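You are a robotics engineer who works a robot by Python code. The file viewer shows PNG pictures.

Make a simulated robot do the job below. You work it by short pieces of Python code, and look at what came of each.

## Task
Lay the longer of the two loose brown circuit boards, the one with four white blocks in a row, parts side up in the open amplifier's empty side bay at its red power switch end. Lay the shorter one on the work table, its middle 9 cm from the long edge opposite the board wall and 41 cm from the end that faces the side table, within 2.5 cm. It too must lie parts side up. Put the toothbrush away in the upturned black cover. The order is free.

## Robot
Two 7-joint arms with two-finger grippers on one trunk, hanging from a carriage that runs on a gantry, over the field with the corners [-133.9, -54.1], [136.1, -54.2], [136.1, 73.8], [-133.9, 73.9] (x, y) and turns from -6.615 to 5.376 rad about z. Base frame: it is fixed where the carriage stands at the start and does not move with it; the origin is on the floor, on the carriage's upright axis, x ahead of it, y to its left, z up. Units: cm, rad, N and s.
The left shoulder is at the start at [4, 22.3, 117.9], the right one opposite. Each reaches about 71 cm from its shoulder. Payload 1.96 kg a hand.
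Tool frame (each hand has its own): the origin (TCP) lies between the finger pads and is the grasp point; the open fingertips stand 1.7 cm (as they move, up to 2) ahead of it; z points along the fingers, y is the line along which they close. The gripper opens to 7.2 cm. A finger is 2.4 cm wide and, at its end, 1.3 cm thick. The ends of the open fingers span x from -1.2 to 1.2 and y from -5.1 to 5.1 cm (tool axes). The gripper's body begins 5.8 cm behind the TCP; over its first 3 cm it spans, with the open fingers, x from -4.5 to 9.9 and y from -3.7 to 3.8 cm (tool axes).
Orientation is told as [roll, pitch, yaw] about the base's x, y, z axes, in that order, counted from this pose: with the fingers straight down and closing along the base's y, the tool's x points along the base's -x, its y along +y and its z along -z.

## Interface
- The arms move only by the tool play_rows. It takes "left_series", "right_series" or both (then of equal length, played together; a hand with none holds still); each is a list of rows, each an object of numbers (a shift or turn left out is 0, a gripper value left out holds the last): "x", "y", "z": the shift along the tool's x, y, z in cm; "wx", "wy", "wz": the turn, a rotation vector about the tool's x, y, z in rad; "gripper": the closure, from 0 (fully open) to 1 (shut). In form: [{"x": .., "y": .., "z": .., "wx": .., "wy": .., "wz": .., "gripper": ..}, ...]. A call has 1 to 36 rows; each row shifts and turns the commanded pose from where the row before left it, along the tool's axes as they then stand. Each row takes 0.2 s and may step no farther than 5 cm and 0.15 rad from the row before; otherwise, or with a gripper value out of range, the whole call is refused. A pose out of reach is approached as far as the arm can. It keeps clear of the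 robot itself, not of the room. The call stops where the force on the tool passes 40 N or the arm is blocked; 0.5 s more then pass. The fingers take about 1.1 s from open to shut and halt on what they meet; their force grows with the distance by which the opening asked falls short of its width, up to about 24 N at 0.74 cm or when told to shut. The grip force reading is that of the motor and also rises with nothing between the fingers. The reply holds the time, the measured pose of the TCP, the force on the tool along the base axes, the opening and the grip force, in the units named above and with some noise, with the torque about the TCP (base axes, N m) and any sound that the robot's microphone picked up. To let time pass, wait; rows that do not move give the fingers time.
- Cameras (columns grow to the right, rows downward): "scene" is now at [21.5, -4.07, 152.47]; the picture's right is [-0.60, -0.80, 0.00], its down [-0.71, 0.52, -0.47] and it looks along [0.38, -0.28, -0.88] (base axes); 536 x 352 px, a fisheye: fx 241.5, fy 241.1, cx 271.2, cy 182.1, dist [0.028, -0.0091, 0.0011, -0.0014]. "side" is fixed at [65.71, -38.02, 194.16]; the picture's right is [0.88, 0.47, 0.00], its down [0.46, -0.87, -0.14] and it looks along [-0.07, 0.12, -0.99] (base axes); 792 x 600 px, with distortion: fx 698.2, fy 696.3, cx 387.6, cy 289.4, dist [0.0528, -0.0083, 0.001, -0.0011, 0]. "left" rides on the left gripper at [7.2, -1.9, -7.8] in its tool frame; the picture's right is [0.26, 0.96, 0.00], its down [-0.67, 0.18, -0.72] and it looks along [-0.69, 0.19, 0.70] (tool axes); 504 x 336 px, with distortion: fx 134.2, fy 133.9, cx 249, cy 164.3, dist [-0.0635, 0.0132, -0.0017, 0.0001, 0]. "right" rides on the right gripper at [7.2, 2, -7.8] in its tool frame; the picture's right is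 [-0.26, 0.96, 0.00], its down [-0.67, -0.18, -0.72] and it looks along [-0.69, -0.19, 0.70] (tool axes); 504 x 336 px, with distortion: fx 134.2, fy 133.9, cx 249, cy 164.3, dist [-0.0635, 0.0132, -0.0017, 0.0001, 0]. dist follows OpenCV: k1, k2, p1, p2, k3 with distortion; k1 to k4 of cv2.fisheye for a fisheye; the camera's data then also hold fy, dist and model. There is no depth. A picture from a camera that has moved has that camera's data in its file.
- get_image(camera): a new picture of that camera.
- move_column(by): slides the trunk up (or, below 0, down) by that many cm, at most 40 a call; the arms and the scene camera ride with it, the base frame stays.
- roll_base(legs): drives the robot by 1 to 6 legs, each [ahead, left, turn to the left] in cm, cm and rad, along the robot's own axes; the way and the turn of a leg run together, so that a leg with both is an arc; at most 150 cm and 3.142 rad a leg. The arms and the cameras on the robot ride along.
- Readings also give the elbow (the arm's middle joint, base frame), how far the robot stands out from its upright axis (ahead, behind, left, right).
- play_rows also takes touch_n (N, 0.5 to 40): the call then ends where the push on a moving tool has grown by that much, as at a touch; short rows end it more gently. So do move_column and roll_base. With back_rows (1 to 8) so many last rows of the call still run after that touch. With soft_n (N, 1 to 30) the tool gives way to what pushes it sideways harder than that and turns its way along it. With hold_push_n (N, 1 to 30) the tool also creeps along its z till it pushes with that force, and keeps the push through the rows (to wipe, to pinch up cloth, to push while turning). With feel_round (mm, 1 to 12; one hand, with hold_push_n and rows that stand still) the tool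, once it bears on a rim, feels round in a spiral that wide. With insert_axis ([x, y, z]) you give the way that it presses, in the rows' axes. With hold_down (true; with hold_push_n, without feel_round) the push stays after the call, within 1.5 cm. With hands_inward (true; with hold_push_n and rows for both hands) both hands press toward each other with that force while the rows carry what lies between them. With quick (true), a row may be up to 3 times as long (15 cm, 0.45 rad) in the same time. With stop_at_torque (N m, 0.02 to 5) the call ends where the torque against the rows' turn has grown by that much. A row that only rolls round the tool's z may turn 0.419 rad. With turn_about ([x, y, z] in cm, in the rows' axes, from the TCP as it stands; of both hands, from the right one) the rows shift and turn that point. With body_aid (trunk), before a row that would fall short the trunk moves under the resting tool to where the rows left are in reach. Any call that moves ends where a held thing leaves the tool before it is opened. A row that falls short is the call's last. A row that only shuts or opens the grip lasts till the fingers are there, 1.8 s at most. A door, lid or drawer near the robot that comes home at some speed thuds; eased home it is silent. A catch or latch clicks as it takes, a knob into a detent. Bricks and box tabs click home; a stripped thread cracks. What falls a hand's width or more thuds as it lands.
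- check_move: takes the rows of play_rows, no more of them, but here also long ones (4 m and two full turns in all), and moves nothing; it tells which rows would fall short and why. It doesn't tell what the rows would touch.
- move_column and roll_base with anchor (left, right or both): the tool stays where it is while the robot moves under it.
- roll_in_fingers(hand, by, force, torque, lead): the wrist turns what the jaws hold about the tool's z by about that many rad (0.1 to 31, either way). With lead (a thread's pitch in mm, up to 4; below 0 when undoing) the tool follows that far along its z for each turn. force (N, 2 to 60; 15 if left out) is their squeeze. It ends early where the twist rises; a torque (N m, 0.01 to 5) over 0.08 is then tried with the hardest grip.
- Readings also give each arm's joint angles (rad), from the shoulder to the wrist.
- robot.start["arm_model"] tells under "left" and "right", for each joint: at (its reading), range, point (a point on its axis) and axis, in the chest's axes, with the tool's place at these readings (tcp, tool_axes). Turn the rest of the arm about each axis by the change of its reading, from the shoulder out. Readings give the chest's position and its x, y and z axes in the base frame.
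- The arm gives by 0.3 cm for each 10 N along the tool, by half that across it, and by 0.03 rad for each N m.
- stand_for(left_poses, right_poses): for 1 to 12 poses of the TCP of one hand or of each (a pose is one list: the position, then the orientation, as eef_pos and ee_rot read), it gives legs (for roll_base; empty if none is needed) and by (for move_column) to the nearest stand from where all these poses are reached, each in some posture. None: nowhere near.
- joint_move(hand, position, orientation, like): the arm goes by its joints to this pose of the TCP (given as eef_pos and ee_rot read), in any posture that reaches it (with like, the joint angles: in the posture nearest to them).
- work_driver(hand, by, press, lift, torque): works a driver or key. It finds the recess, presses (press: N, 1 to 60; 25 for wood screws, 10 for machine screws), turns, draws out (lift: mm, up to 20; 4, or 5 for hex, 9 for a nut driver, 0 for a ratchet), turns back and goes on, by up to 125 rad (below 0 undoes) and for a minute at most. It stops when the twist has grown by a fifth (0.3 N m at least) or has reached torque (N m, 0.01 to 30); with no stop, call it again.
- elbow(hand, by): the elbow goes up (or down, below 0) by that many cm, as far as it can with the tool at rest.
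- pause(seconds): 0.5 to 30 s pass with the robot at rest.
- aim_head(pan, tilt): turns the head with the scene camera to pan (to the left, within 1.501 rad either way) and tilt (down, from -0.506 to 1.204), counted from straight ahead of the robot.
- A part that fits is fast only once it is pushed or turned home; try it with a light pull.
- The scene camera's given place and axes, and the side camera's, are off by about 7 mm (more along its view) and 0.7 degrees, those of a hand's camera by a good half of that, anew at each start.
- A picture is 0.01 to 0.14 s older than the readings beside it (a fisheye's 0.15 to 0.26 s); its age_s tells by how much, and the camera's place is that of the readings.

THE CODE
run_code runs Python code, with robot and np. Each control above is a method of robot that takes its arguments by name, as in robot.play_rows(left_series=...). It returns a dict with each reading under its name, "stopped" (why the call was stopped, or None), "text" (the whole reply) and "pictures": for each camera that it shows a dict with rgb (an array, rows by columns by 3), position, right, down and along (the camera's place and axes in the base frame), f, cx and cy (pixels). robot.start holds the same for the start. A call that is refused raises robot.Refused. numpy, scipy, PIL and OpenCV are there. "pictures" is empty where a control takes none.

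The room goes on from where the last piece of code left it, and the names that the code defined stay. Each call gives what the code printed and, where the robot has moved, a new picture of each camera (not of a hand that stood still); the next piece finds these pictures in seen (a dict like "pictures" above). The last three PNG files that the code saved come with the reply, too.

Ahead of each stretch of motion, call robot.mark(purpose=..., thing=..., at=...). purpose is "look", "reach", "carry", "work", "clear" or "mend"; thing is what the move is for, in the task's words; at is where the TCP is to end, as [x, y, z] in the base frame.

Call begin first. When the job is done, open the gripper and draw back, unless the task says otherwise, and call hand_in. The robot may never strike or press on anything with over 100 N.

Request:
begin()

```text
The code runs in /workdir/runs/start0.
t: 0.0
left_eef_pos: [31.13, -0.85, 107.58]
left_ee_rot: [0.001, -0.001, 0.0]
left_ft_force: [0.2, -0.1, 0.2]
left_moment: [0.02, -0.04, -0.02]
left_finger_gap: 7.2
left_grip_force: 0.1
left_joint angles: [2.466, -0.026, 1.121, 1.803, 0.876, -0.766, 0.328]
left_elbow: [21.43, 19.25, 137.68]
right_eef_pos: [24.77, -30.47, 106.52]
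right_ee_rot: [-0.001, 0.0, 0.0]
right_ft_force: [-0.3, 0.0, -1.0]
right_moment: [0.01, -0.01, -0.01]
right_finger_gap: 7.17
right_grip_force: 0.1
right_joint angles: [2.958, -0.265, -0.62, 2.456, -0.407, -0.646, -0.342]
right_elbow: [11.01, -17.12, 142.54]
trunk travel left (down, up): [-50.2, 33.8]
robot x, y, heading: [-0.1, 0.29, 0.001]
stands out: [35.8, 9.4, 28.2, 35.7]
chest position: [-0.03, 0.03, 118.0]
chest axes: [[1.0, 0.0, 0.0], [0.0, 1.0, 0.0], [0.0, 0.0, 1.0]]
head pan, tilt: [-0.637, 1.079]
at 0 s; pictures: scene, right, left, side
```

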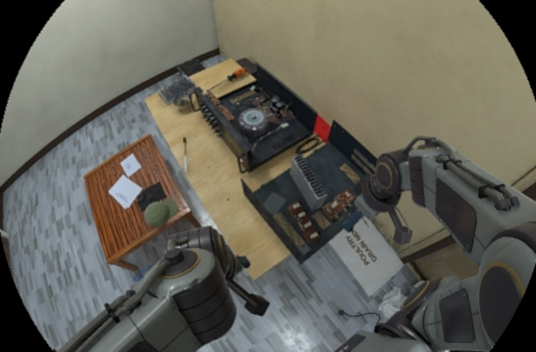

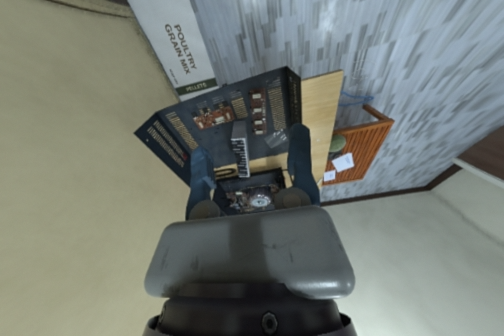

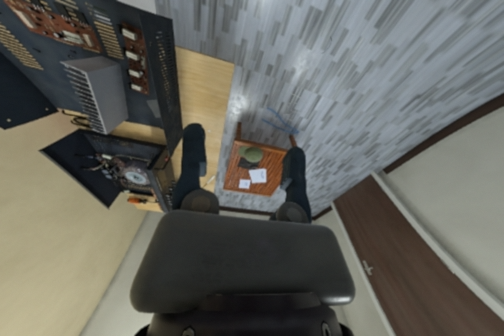

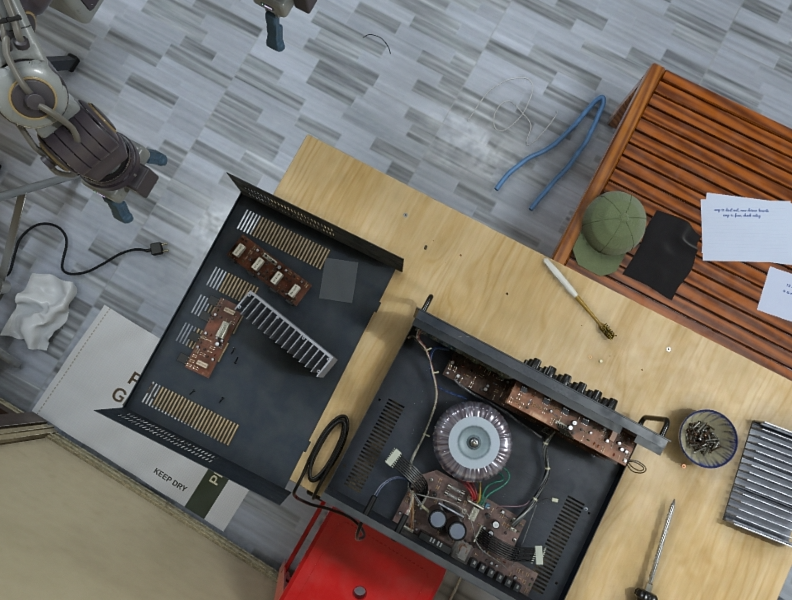

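```python
import cv2, json
from PIL import Image
S=robot.start
print(S.keys())
for k,p in S['pictures'].items():
    print(k,{a:(b if a!='rgb' else b.shape) for a,b in p.items()})
print(S['arm_model'])
def crop(p,box,sc,name):
    im=Image.fromarray(p['rgb']).crop(box)
    im=im.resize((im.width*sc,im.height*sc),Image.BICUBIC); im.save(name)
crop(S['pictures']['side'],(80,130,440,520),3,'a.png')
crop(S['pictures']['side'],(300,230,720,600),3,'b.png')
crop(S['pictures']['scene'],(120,40,400,300),4,'c.png')
```

```text
dict_keys(['stopped', 'text', 't', 'left_eef_pos', 'left_ee_rot', 'left_ft_force', 'left_moment', 'left_finger_gap', 'left_grip_force', 'left_joint angles', 'left_elbow', 'right_eef_pos', 'right_ee_rot', 'right_ft_force', 'right_moment', 'right_finger_gap', 'right_grip_force', 'right_joint angles', 'right_elbow', 'trunk travel left (down, up)', 'robot x, y, heading', 'stands out', 'chest position', 'chest axes', 'head pan, tilt', 'pictures', 'arm_model'])
scene {'position': array([ 21.5 ,  -4.07, 152.47]), 'right': array([-0.5951, -0.8036,  0.    ]), 'down': array([-0.7084,  0.5246, -0.4722]), 'along': array([ 0.3795, -0.281 , -0.8815]), 'f': 241.5, 'cx': 271.2, 'cy': 182.1, 'fy': 241.1, 'dist': array([ 0.028 , -0.0091,  0.0011, -0.0014]), 'model': 'fisheye', 'age_s': 0.152, 'rgb': (352, 536, 3)}
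right {'position': array([ 17.66, -28.54, 114.33]), 'right': array([0.2614, 0.9652, 0.0011]), 'down': array([ 0.6736, -0.1831,  0.7161]), 'along': array([ 0.6914, -0.1864, -0.698 ]), 'f': 134.2, 'cx': 249.0, 'cy': 164.3, 'fy': 133.9, 'dist': array([-0.0635,  0.0132, -0.0017,  0.0001,  0.    ]), 'model': 'radial', 'age_s': 0.055, 'rgb': (336, 504, 3)}
left {'position': array([ 23.95,  -2.82, 115.49]), 'right': array([-2.618e-01,  9.651e-01, -6.000e-04]), 'down': array([0.6755, 0.1837, 0.7141]), 'along': array([ 0.6893,  0.1865, -0.7001]), 'f': 134.2, 'cx': 249.0, 'cy': 164.3, 'fy': 133.9, 'dist': array([-0.0635,  0.0132, -0.0017,  0.0001,  0.    ]), 'model': 'radial', 'age_s': 0.052, 'rgb': (336, 504, 3)}
side {'position': array([ 65.71, -38.02, 194.16]), 'right': array([0.883 , 0.4694, 0.    ]), 'down': array([ 0.4648, -0.8744, -0.1394]), 'along': array([-0.0654,  0.1231, -0.9902]), 'f': 698.2, 'cx': 387.6, 'cy': 289.4, 'fy': 696.3, 'dist': array([ 0.0528, -0.0083,  0.001 , -0.0011,  0.    ]), 'model': 'radial', 'age_s': 0.071, 'rgb': (600, 792, 3)}
{'left': {'at': [2.46667, -0.02618, 1.12068, 1.80293, 0.87546, -0.76533, 0.32865], 'range': [[-1.15192, 2.96706], [-0.40143, 2.56563], [-2.56563, 2.56563], [0.03491, 2.51327], [-1.46608, 1.46608], [-2.00713, 2.00713], [-3.00197, 3.00197]], 'point': [[4.0, 15.79, 0.0], [4.0, 22.27, 0.0], [8.88, 22.06, 6.1], [21.18, 19.09, 19.54], [26.59, 0.69, 12.03], [31.14, -0.86, 7.03], [31.14, -0.86, 1.53]], 'axis': [[0.0, -1.0, 0.0], [-0.7808, 0.0, 0.6248], [-0.6246, 0.0262, -0.7805], [0.7102, 0.4349, -0.5536], [0.6826, -0.2326, 0.6928], [-0.3226, -0.9465, 0.0], [0.0, 0.0, 1.0]], 'slides': [False, False, False, False, False, False, False], 'tcp': [31.14, -0.86, -10.27], 'tool_axes': [[-1.0, -0.0001, 0.0], [-0.0001, 1.0, 0.0], [0.0, 0.0, -1.0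]]}, 'right': {'at': [2.95851, -0.26494, -0.61994, 2.45655, -0.40579, -0.64507, -0.34261], 'range': [[-1.15192, 2.96706], [-0.40143, 2.56563], [-2.56563, 2.56563], [0.03491, 2.51327], [-1.46608, 1.46608], [-2.00713, 2.00713], [-3.00197, 3.00197]], 'point': [[4.0, -15.79, 0.0], [4.0, -22.27, 0.0], [5.37, -20.22, 7.42], [10.88, -17.0, 24.73], [20.88, -29.12, 11.43], [24.81, -30.52, 5.89], [24.81, -30.52, 0.39]], 'axis': [[0.0, -1.0, 0.0], [0.9833, 0.0, -0.1821], [0.1758, 0.2619, 0.949], [0.5325, 0.7855, -0.3154], [-0.7524, 0.2685, -0.6015], [-0.3362, -0.9418, 0.0001], [0.0002, -0.0001, -1.0]], 'slides': [False, False, False, False, False, False, False], 'tcp': [24.81, -30.53, -11.41], 'tool_axes': [[-1.0, 0.0003, -0.0002], [0.0003, 1.0, -0.0001], [0.0002, -0.0001, -1.0]]}}
at 0 s; pictures: a.png, b.png, c.png
```

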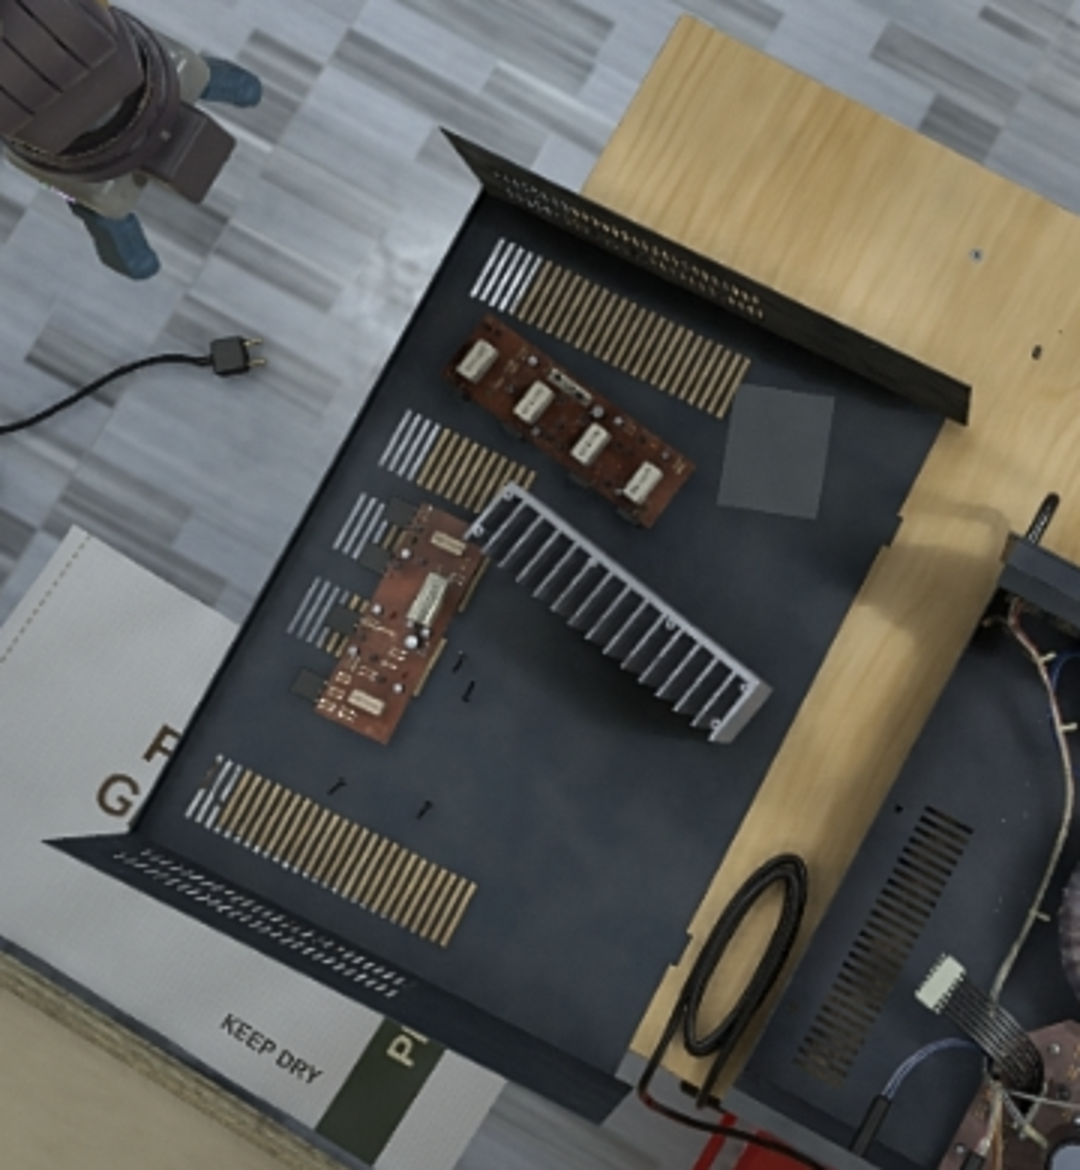

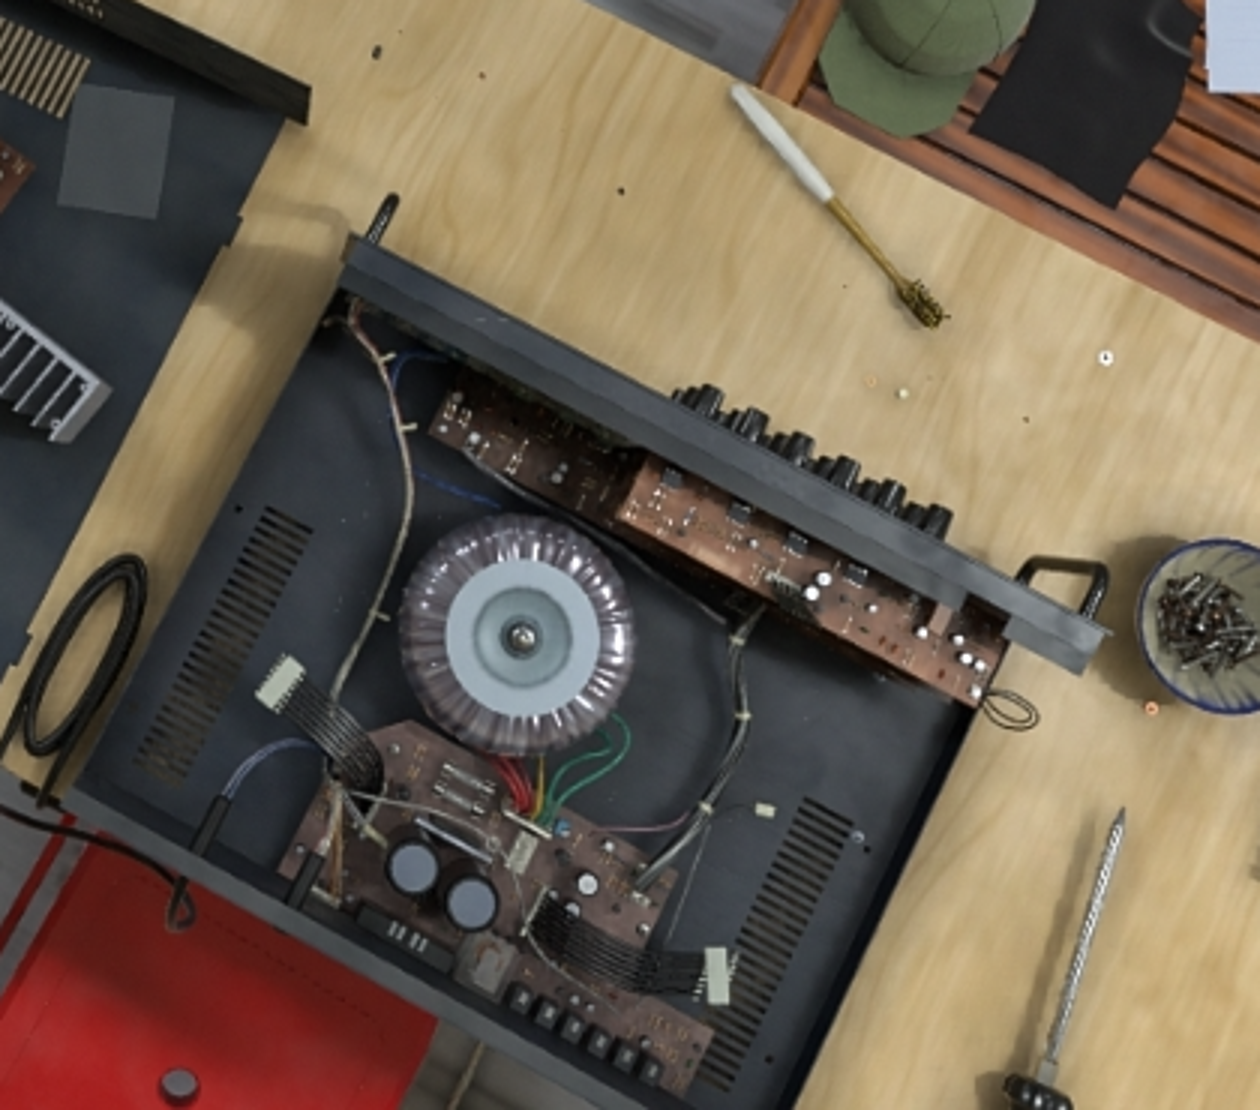

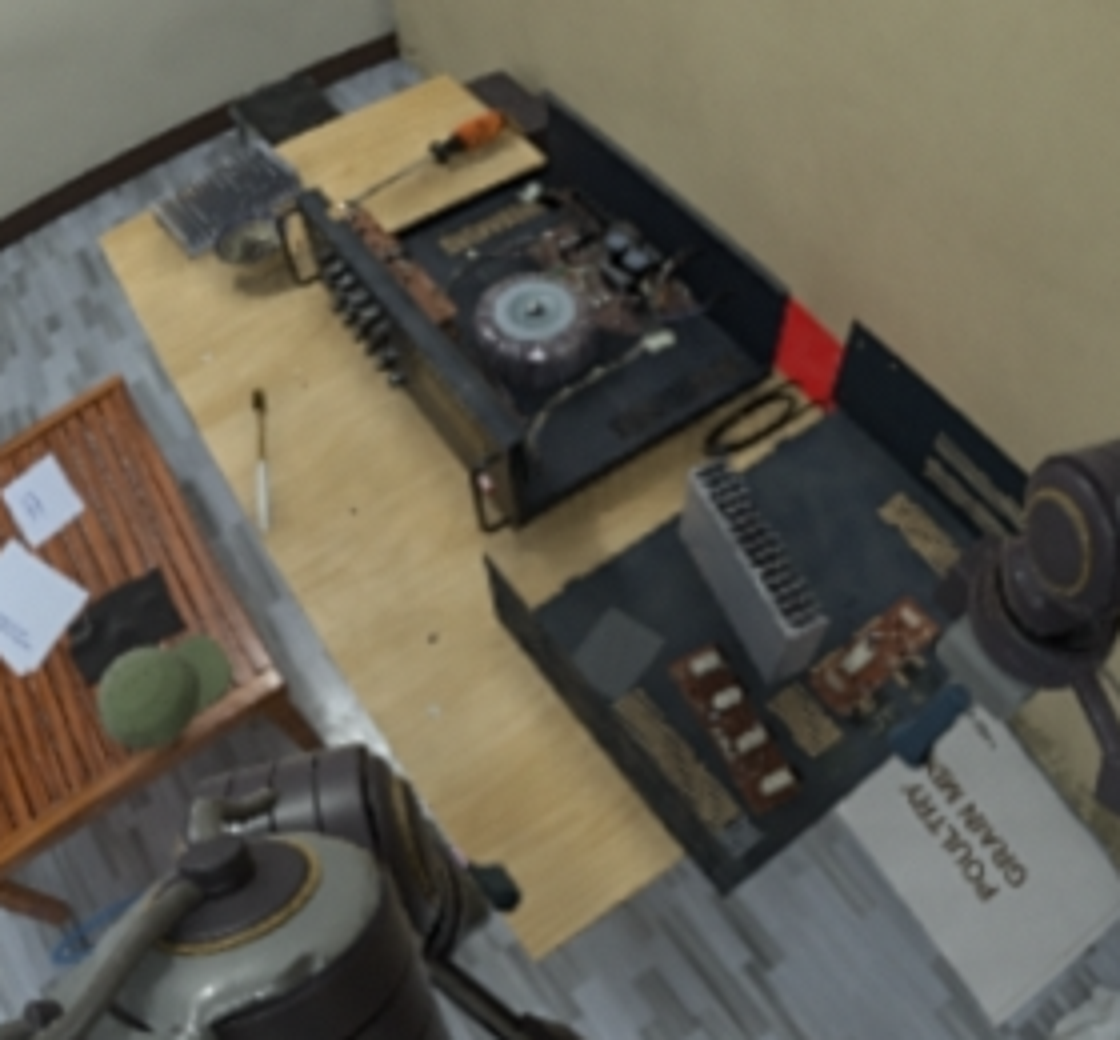

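```python
def K_of(p): return np.array([[p['f'],0,p['cx']],[0,p.get('fy',p['f']),p['cy']],[0,0,1.]])
def Rm(p): return np.stack([p['right'],p['down'],p['along']],1)
def ray(p,uv):
    uv=np.array(uv,float).reshape(-1,1,2)
    if p.get('model')=='fisheye':
        n=cv2.fisheye.undistortPoints(uv,K_of(p),np.array(p['dist'],float)).reshape(-1,2)
    else:
        n=cv2.undistortPointsIter(uv,K_of(p),np.array(p['dist'],float),None,None,(3,200,1e-9)).reshape(-1,2) if hasattr(cv2,'undistortPointsIter') else cv2.undistortPoints(uv,K_of(p),np.array(p['dist'],float),criteria=(3,200,1e-9)).reshape(-1,2)
    d=np.c_[n,np.ones(len(n))]@Rm(p).T
    d/=np.linalg.norm(d,axis=1,keepdims=True)
    return d if len(d)>1 else d[0]
def onz(p,uv,z):
    d=np.atleast_2d(ray(p,uv)); o=np.array(p['position'])
    r=o+d*((z-o[2])/d[:,2])[:,None]
    return r if len(r)>1 else r[0]
def proj(p,X):
    X=np.atleast_2d(np.array(X,float)); c=(X-p['position'])@Rm(p)
    if p.get('model')=='fisheye':
        u,_=cv2.fisheye.projectPoints(c.reshape(-1,1,3),np.zeros(3),np.zeros(3),K_of(p),np.array(p['dist'],float))
    else:
        u,_=cv2.projectPoints(c.reshape(-1,1,3),np.zeros(3),np.zeros(3),K_of(p),np.array(p['dist'],float))
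    u=u.reshape(-1,2)
    return u if len(u)>1 else u[0]
def tri(obs):
    A=np.zeros((3,3));b=np.zeros(3)
    for p,uv in obs:
        d=ray(p,uv);M=np.eye(3)-np.outer(d,d);A+=M;b+=M@p['position']
    X=np.linalg.solve(A,b)
    return X,[np.round(proj(p,X)-uv,1) for p,uv in obs]
np.set_printoptions(precision=2,suppress=True)
P0=S['pictures']
def avg(cam,n=8):
    ps=[robot.get_image(camera=cam)['pictures'][cam] for i in range(n)]
    p=dict(ps[-1]);p['rgb']=np.mean([q['rgb'].astype(float) for q in ps],0).round().astype(np.uint8);return p
A0={c:avg(c) for c in ['side','scene','left','right']}
sd,sc=A0['side'],A0['scene']
print('corner',tri([(sd,(307.5,134.8)),(sc,(254.3,280))]))
print('tb end',tri([(sd,(545,258.5)),(sc,(186,172))]))
print('tb head',tri([(sd,(611,336)),(sc,(184.7,138.5))]))
print('toroid',tri([(sd,(473.7,442.3)),(sc,(253.5,117.5))]))
print('dot',tri([(sd,(425.3,247)),(sc,(228,199.3))]))
print('dot',tri([(sd,(506.7,293.3)),(sc,(208.2,167.3))]))
crop(A0['scene'],(0,0,536,352),3,'a.png')
crop(A0['left'],(0,0,504,336),3,'b.png')
crop(A0['right'],(0,0,504,336),3,'c.png')
```

```text
corner (array([30.69, -3.82, 69.4 ]), [array([-0.,  0.]), array([-0., -0.])])
tb end (array([79.64, -4.96, 72.81]), [array([ 0.4, -0.3]), array([ 0.2, -0. ])])
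tb head (array([ 95.67, -11.95,  72.94]), [array([ 0.3, -0.2]), array([ 0.1, -0. ])])
toroid (array([ 81.88, -39.39,  79.26]), [array([-1.3,  0.7]), array([-0.6, -0. ])])
dot (array([ 60.  , -12.77,  71.55]), [array([ 0.4, -0.2]), array([ 0.2, -0. ])])
dot (array([ 76.55, -13.53,  71.95]), [array([ 0.3, -0.2]), array([ 0.1, -0. ])])
at 0 s; pictures: a.png, b.png, c.png
```

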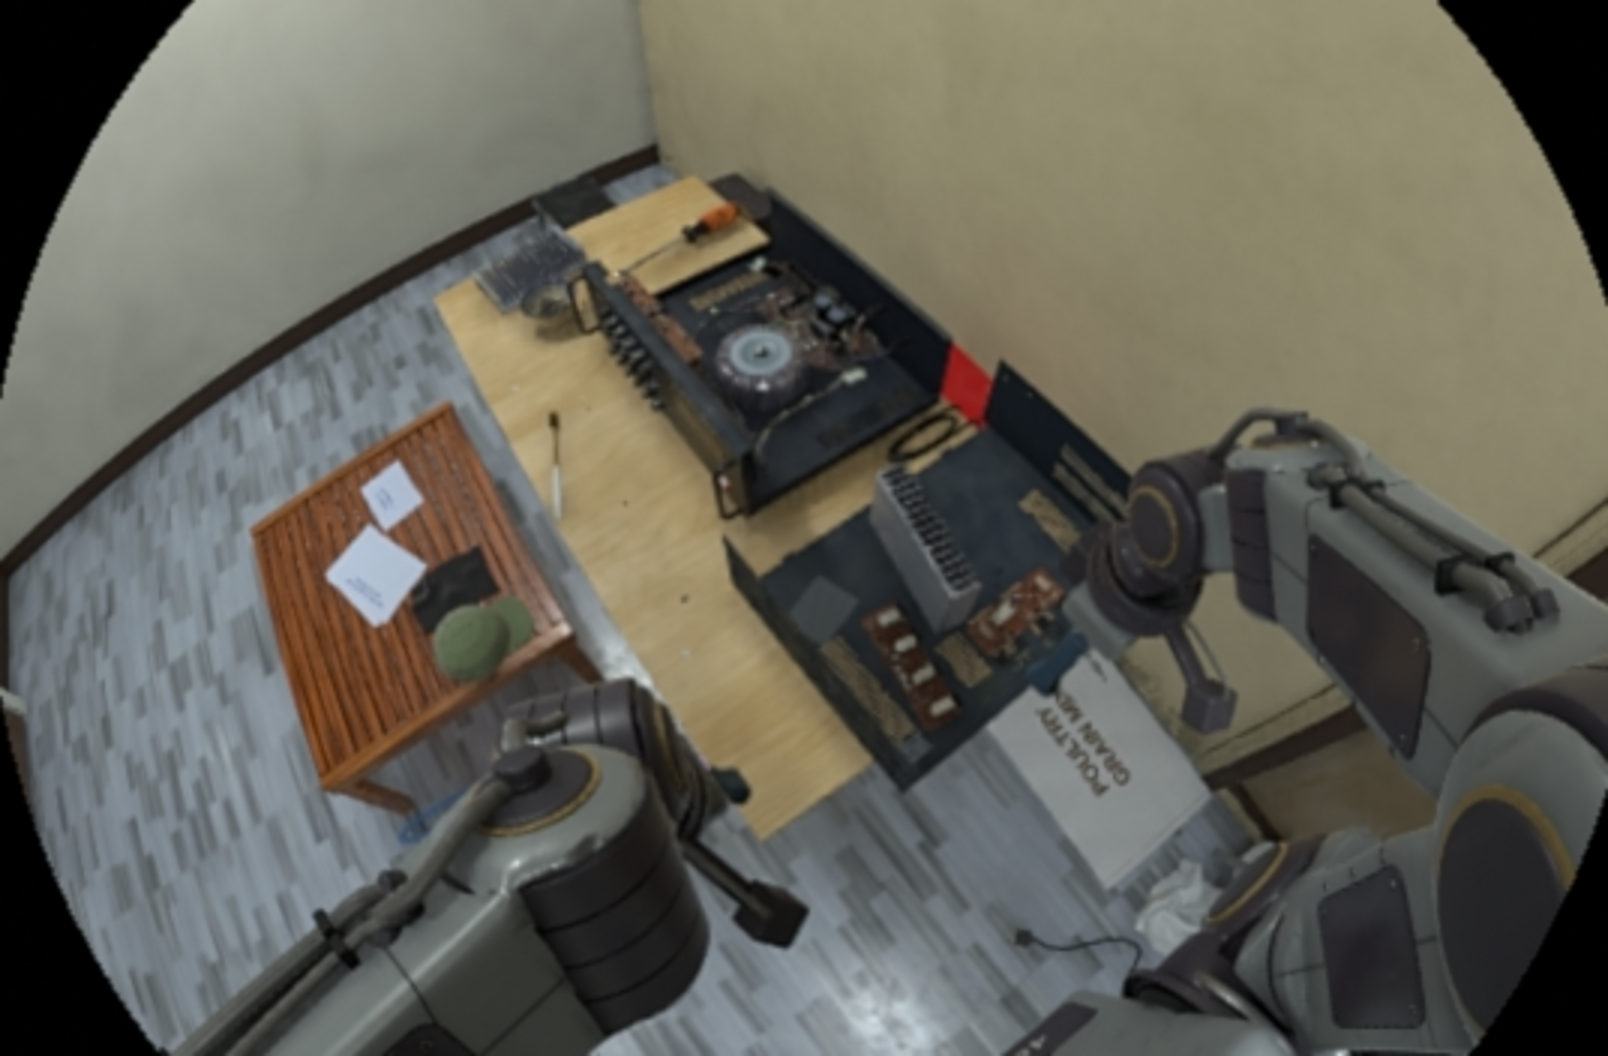

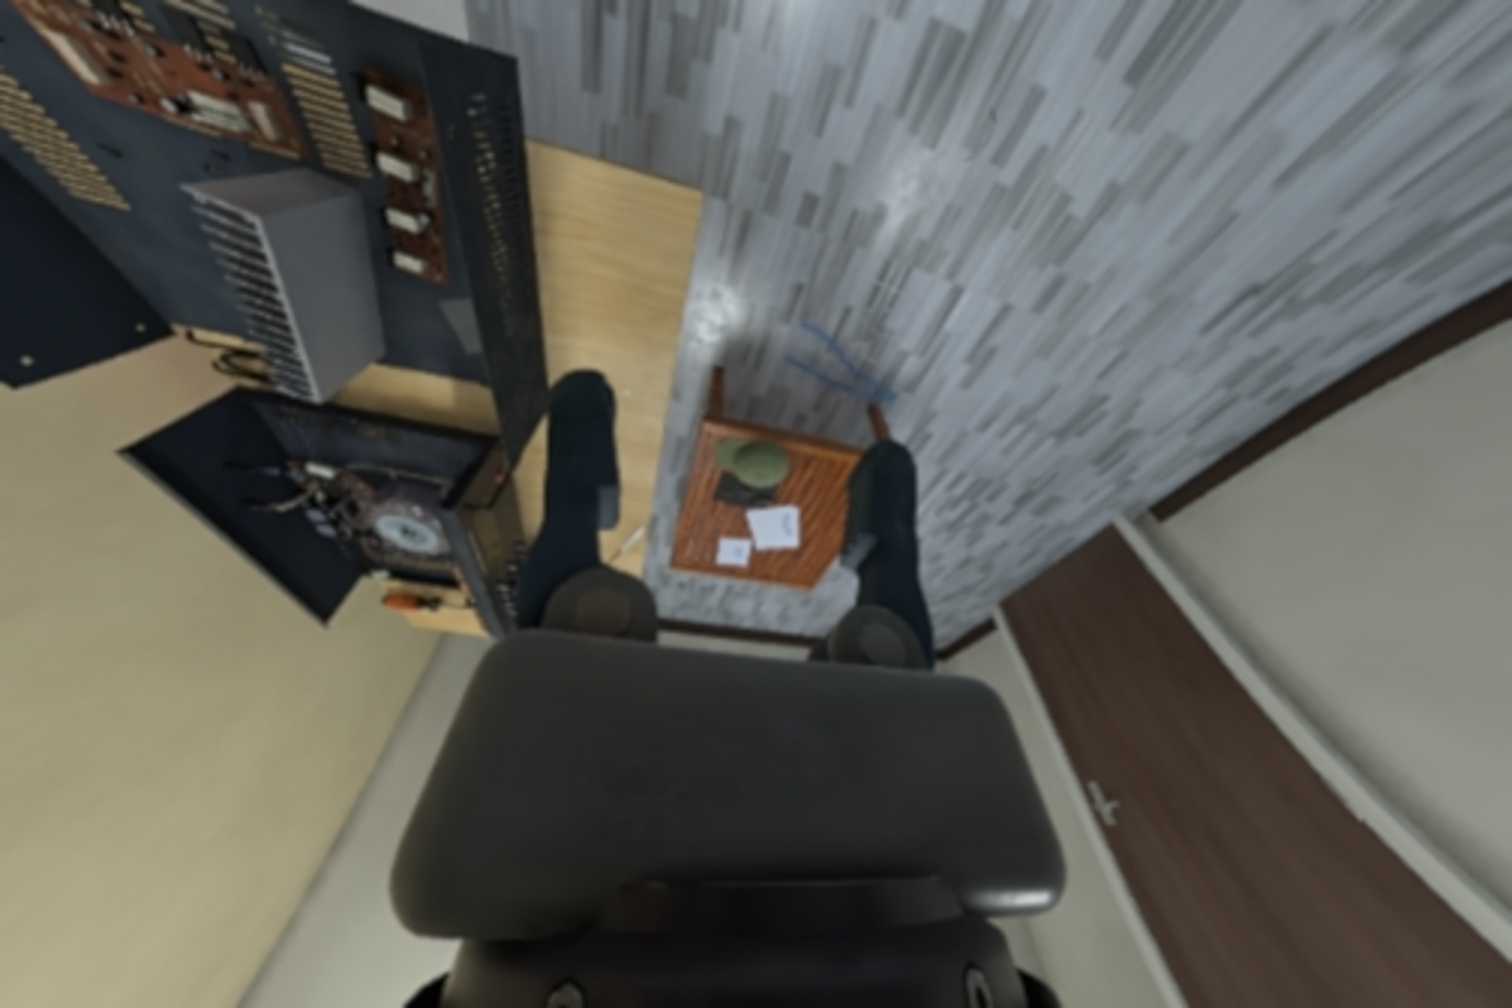

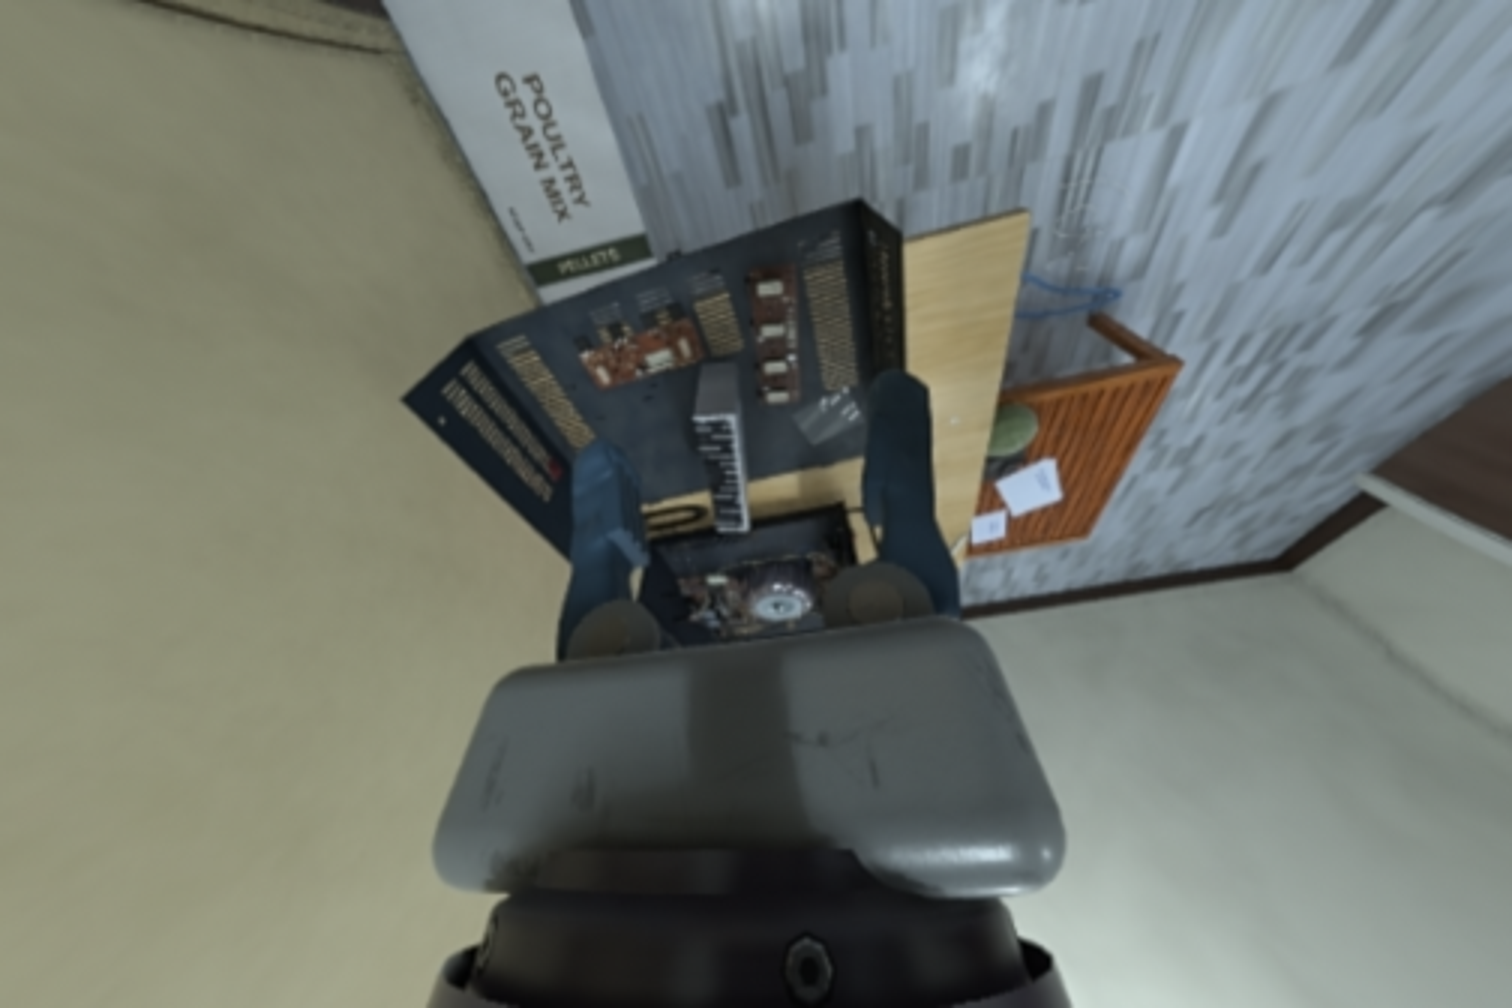

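```python
crop(sd,(0,0,240,460),3,'a.png')
crop(sc,(130,40,280,130),9,'b.png')
for uv in [(145,99),(231,58.5),(254.3,280)]:
    print(uv,onz(sc,uv,72))
print('slat',tri([(sd,(657,63.5)),(sc,(108,262.5))]))
for uv in [(149.5,134),(84,177),(190,210)]:
    print(uv,onz(sc,uv,42))
print('floor corner',onz(sc,(220,54),0))
print(onz(sd,[(8,275),(22,195),(75,62),(0,430),(50,430)],0))
```

```text
(145, 99) [138.62  -5.02  72.  ]
(231, 58.5) [137.62 -60.26  72.  ]
(254.3, 280) [30.4  -3.83 72.  ]
slat (array([86.83, 62.58, 31.7 ]), [array([ 1. , -1.3]), array([ 0.6, -0.1])])
(149.5, 134) [144.4    2.98  42.  ]
(84, 177) [144.72  56.53  42.  ]
(190, 210) [80.65  3.39 42.  ]
floor corner [ 259.45 -105.83    0.  ]
[[-41.94 -59.65   0.  ]
 [-50.76 -38.39   0.  ]
 [-58.37   2.6    0.  ]
 [-20.98 -96.34   0.  ]
 [ -9.34 -90.31   0.  ]]
at 0 s; pictures: a.png, b.png
```

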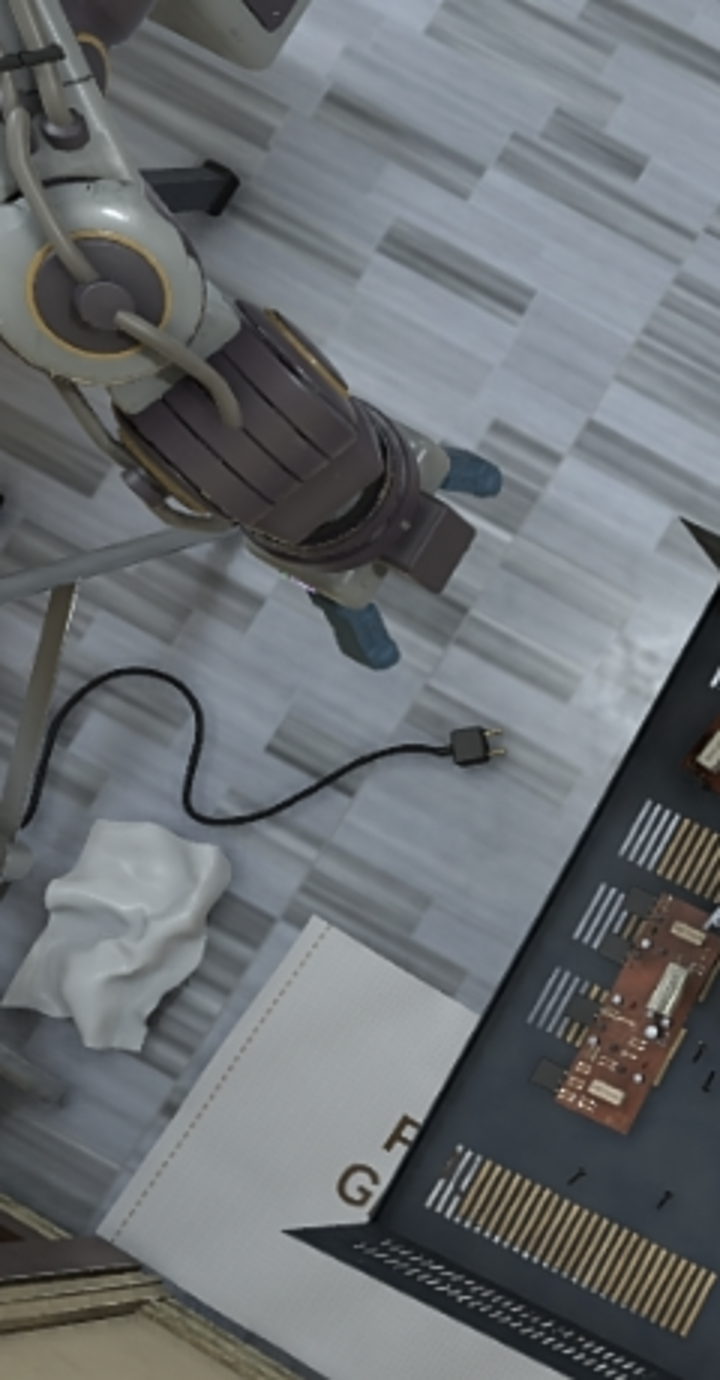

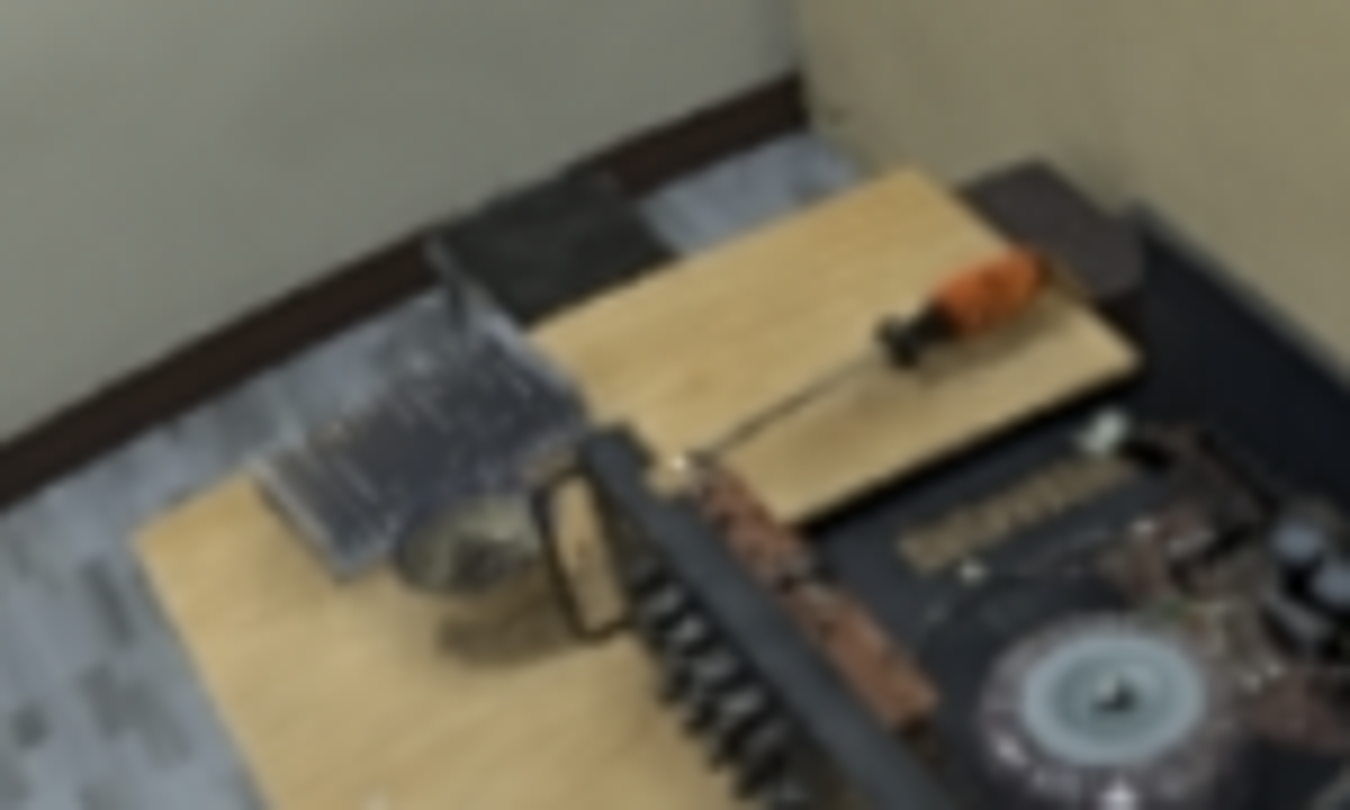

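```python
from PIL import ImageDraw
def ortho(p,x0,x1,y0,y1,z,s=20,grid=5,name=None,gain=1.0,gamma=1.0):
    xs=np.arange(x0,x1,1/s);ys=np.arange(y1,y0,-1/s)
    X,Y=np.meshgrid(xs,ys);W=np.c_[X.ravel(),Y.ravel(),np.full(X.size,z)]
    c=(W-p['position'])@Rm(p)
    a=c[:,0]/c[:,2];b=c[:,1]/c[:,2];r2=a*a+b*b;D=p['dist']
    if p.get('model')=='fisheye':
        r=np.sqrt(r2)+1e-12;t=np.arctan(r);td=t*(1+D[0]*t**2+D[1]*t**4+D[2]*t**6+D[3]*t**8);a2=a*td/r;b2=b*td/r
    else:
        k=1+D[0]*r2+D[1]*r2**2+D[4]*r2**3
        a2=a*k+2*D[2]*a*b+D[3]*(r2+2*a*a);b2=b*k+D[2]*(r2+2*b*b)+2*D[3]*a*b
    u=(a2*p['f']+p['cx']);v=(b2*p['fy']+p['cy']);u[c[:,2]<=0]=-99
    im=cv2.remap(p['rgb'],u.reshape(X.shape).astype('f4'),v.reshape(X.shape).astype('f4'),cv2.INTER_CUBIC)
    im=(np.clip((im/255.)**gamma*gain,0,1)*255).astype('u1')
    im=Image.fromarray(im);d=ImageDraw.Draw(im,'RGBA')
    if grid:
        for x in np.arange(np.ceil(x0/grid)*grid,x1,grid):
            d.line([((x-x0)*s,0),((x-x0)*s,im.height)],fill=(0,255,255,70));d.text(((x-x0)*s+2,2),'%g'%x,fill=(255,255,0))
        for y in np.arange(np.ceil(y0/grid)*grid,y1,grid):
            d.line([(0,(y1-y)*s),(im.width,(y1-y)*s)],fill=(0,255,255,70));d.text((2,(y1-y)*s+2),'%g'%y,fill=(255,255,0))
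    if name: im.save(name)
    return im
ortho(sd,22,82,-66,0,72,16,name='a.png',gamma=.8)
ortho(A0['right'],22,82,-66,0,72,16,name='b.png',gamma=.8)
ortho(A0['left'],22,82,-66,0,72,16,name='c.png',gamma=.8)
```

```text
at 0 s; pictures: a.png, b.png, c.png
```

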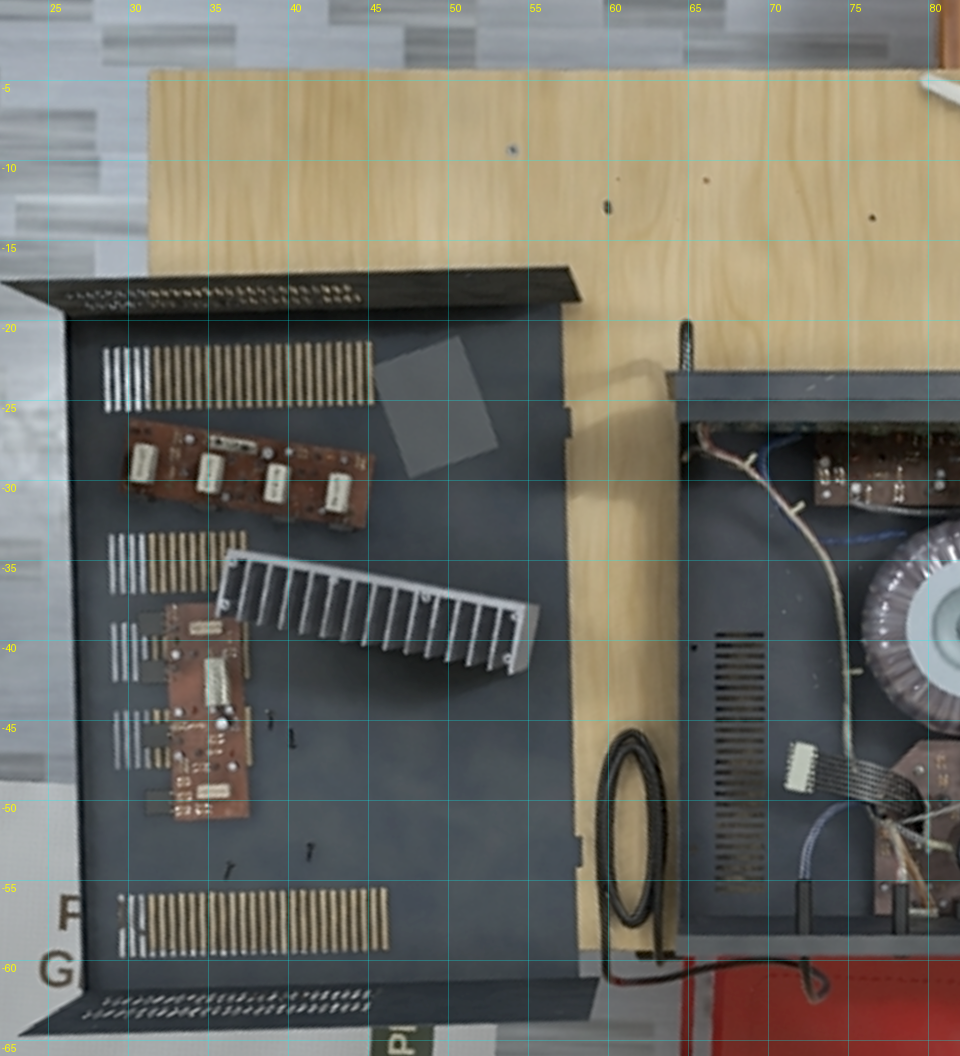

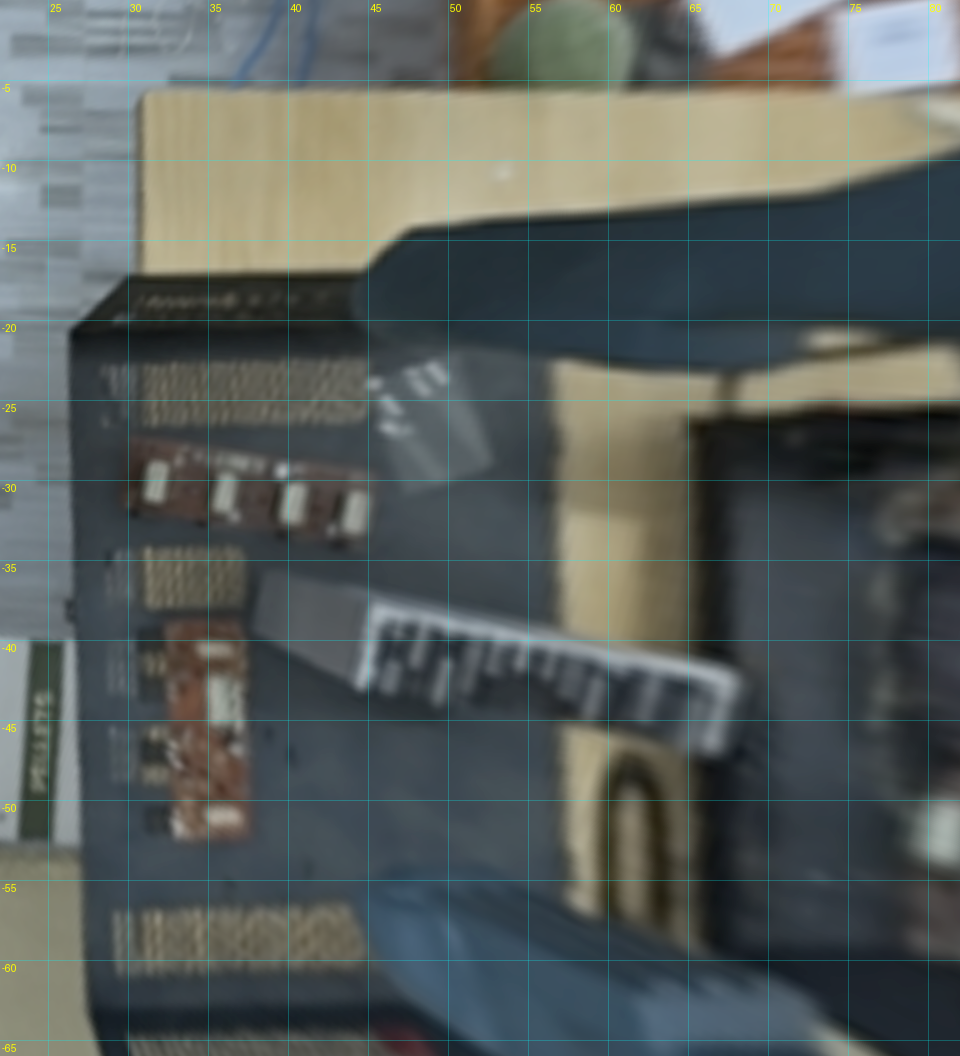

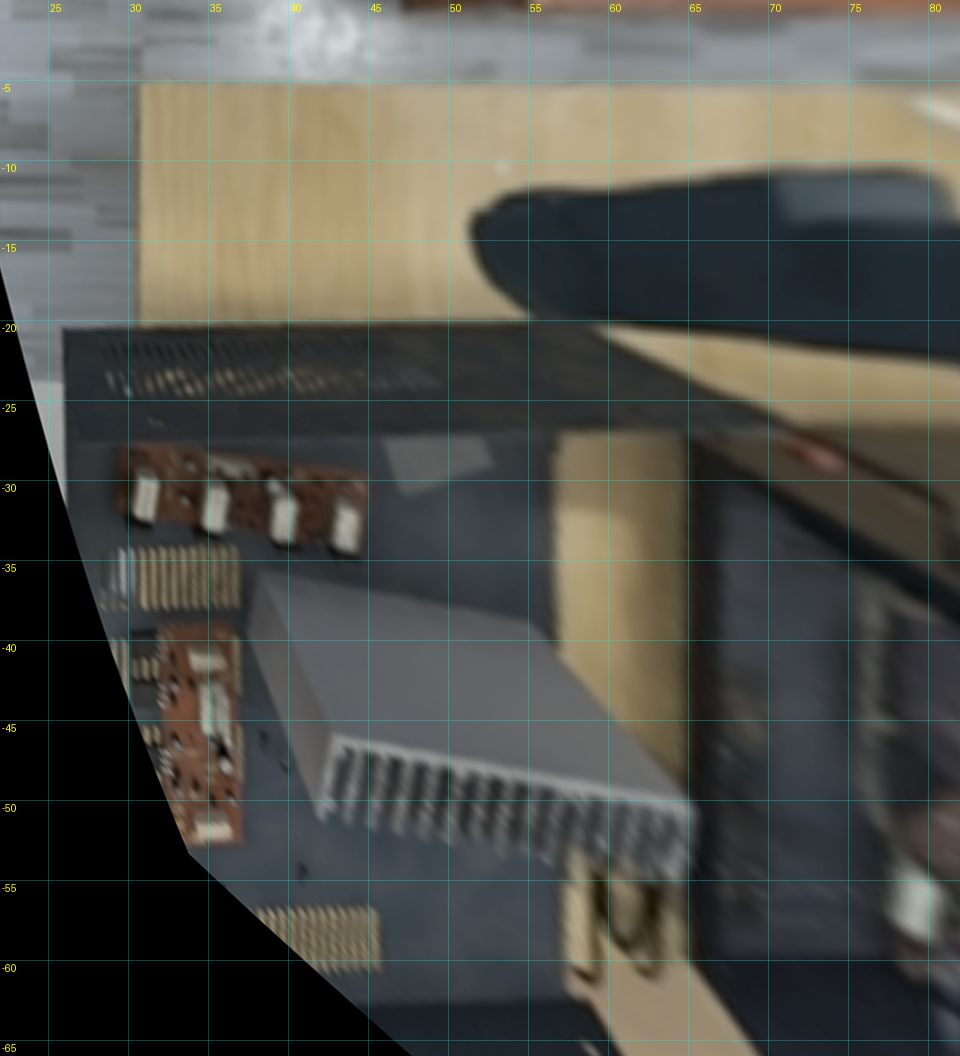

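```python
def crop(p,box,sc,name,gamma=1.0,grid=0):
    im=Image.fromarray((255*(p['rgb']/255.)**gamma).astype('u1')).crop(box)
    im=im.resize((im.width*sc,im.height*sc),Image.BICUBIC)
    if grid:
        d=ImageDraw.Draw(im,'RGBA')
        for x in range(-(-box[0]//grid)*grid,box[2],grid):
            X=(x-box[0]+.5)*sc;d.line([(X,0),(X,im.height)],fill=(0,255,255,50));d.text((X+2,2),str(x),fill=(255,255,0))
        for y in range(-(-box[1]//grid)*grid,box[3],grid):
            Y=(y-box[1]+.5)*sc;d.line([(0,Y),(im.width,Y)],fill=(0,255,255,50));d.text((2,Y+2),str(y),fill=(255,255,0))
    if name: im.save(name)
    return im
crop(A0['left'],(165,110,325,230),7,'a.png',.6,10)
crop(A0['right'],(175,110,335,230),7,'b.png',.6,10)
crop(sd,(170,220,330,390),7,'c.png',.7,0)
for z in (95,100,105,110): print(z,onz(sd,[(88,21),(75,22),(52,10)],z))
```

```text
95 [[  0.72 -10.83  95.  ]
 [ -0.87 -11.89  95.  ]
 [ -4.77 -11.88  95.  ]]
100 [[  3.99 -12.2  100.  ]
 [  2.49 -13.2  100.  ]
 [ -1.22 -13.2  100.  ]]
105 [[  7.27 -13.57 105.  ]
 [  5.85 -14.52 105.  ]
 [  2.34 -14.52 105.  ]]
110 [[ 10.55 -14.94 110.  ]
 [  9.2  -15.84 110.  ]
 [  5.89 -15.84 110.  ]]
at 0 s; pictures: a.png, b.png, c.png
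```

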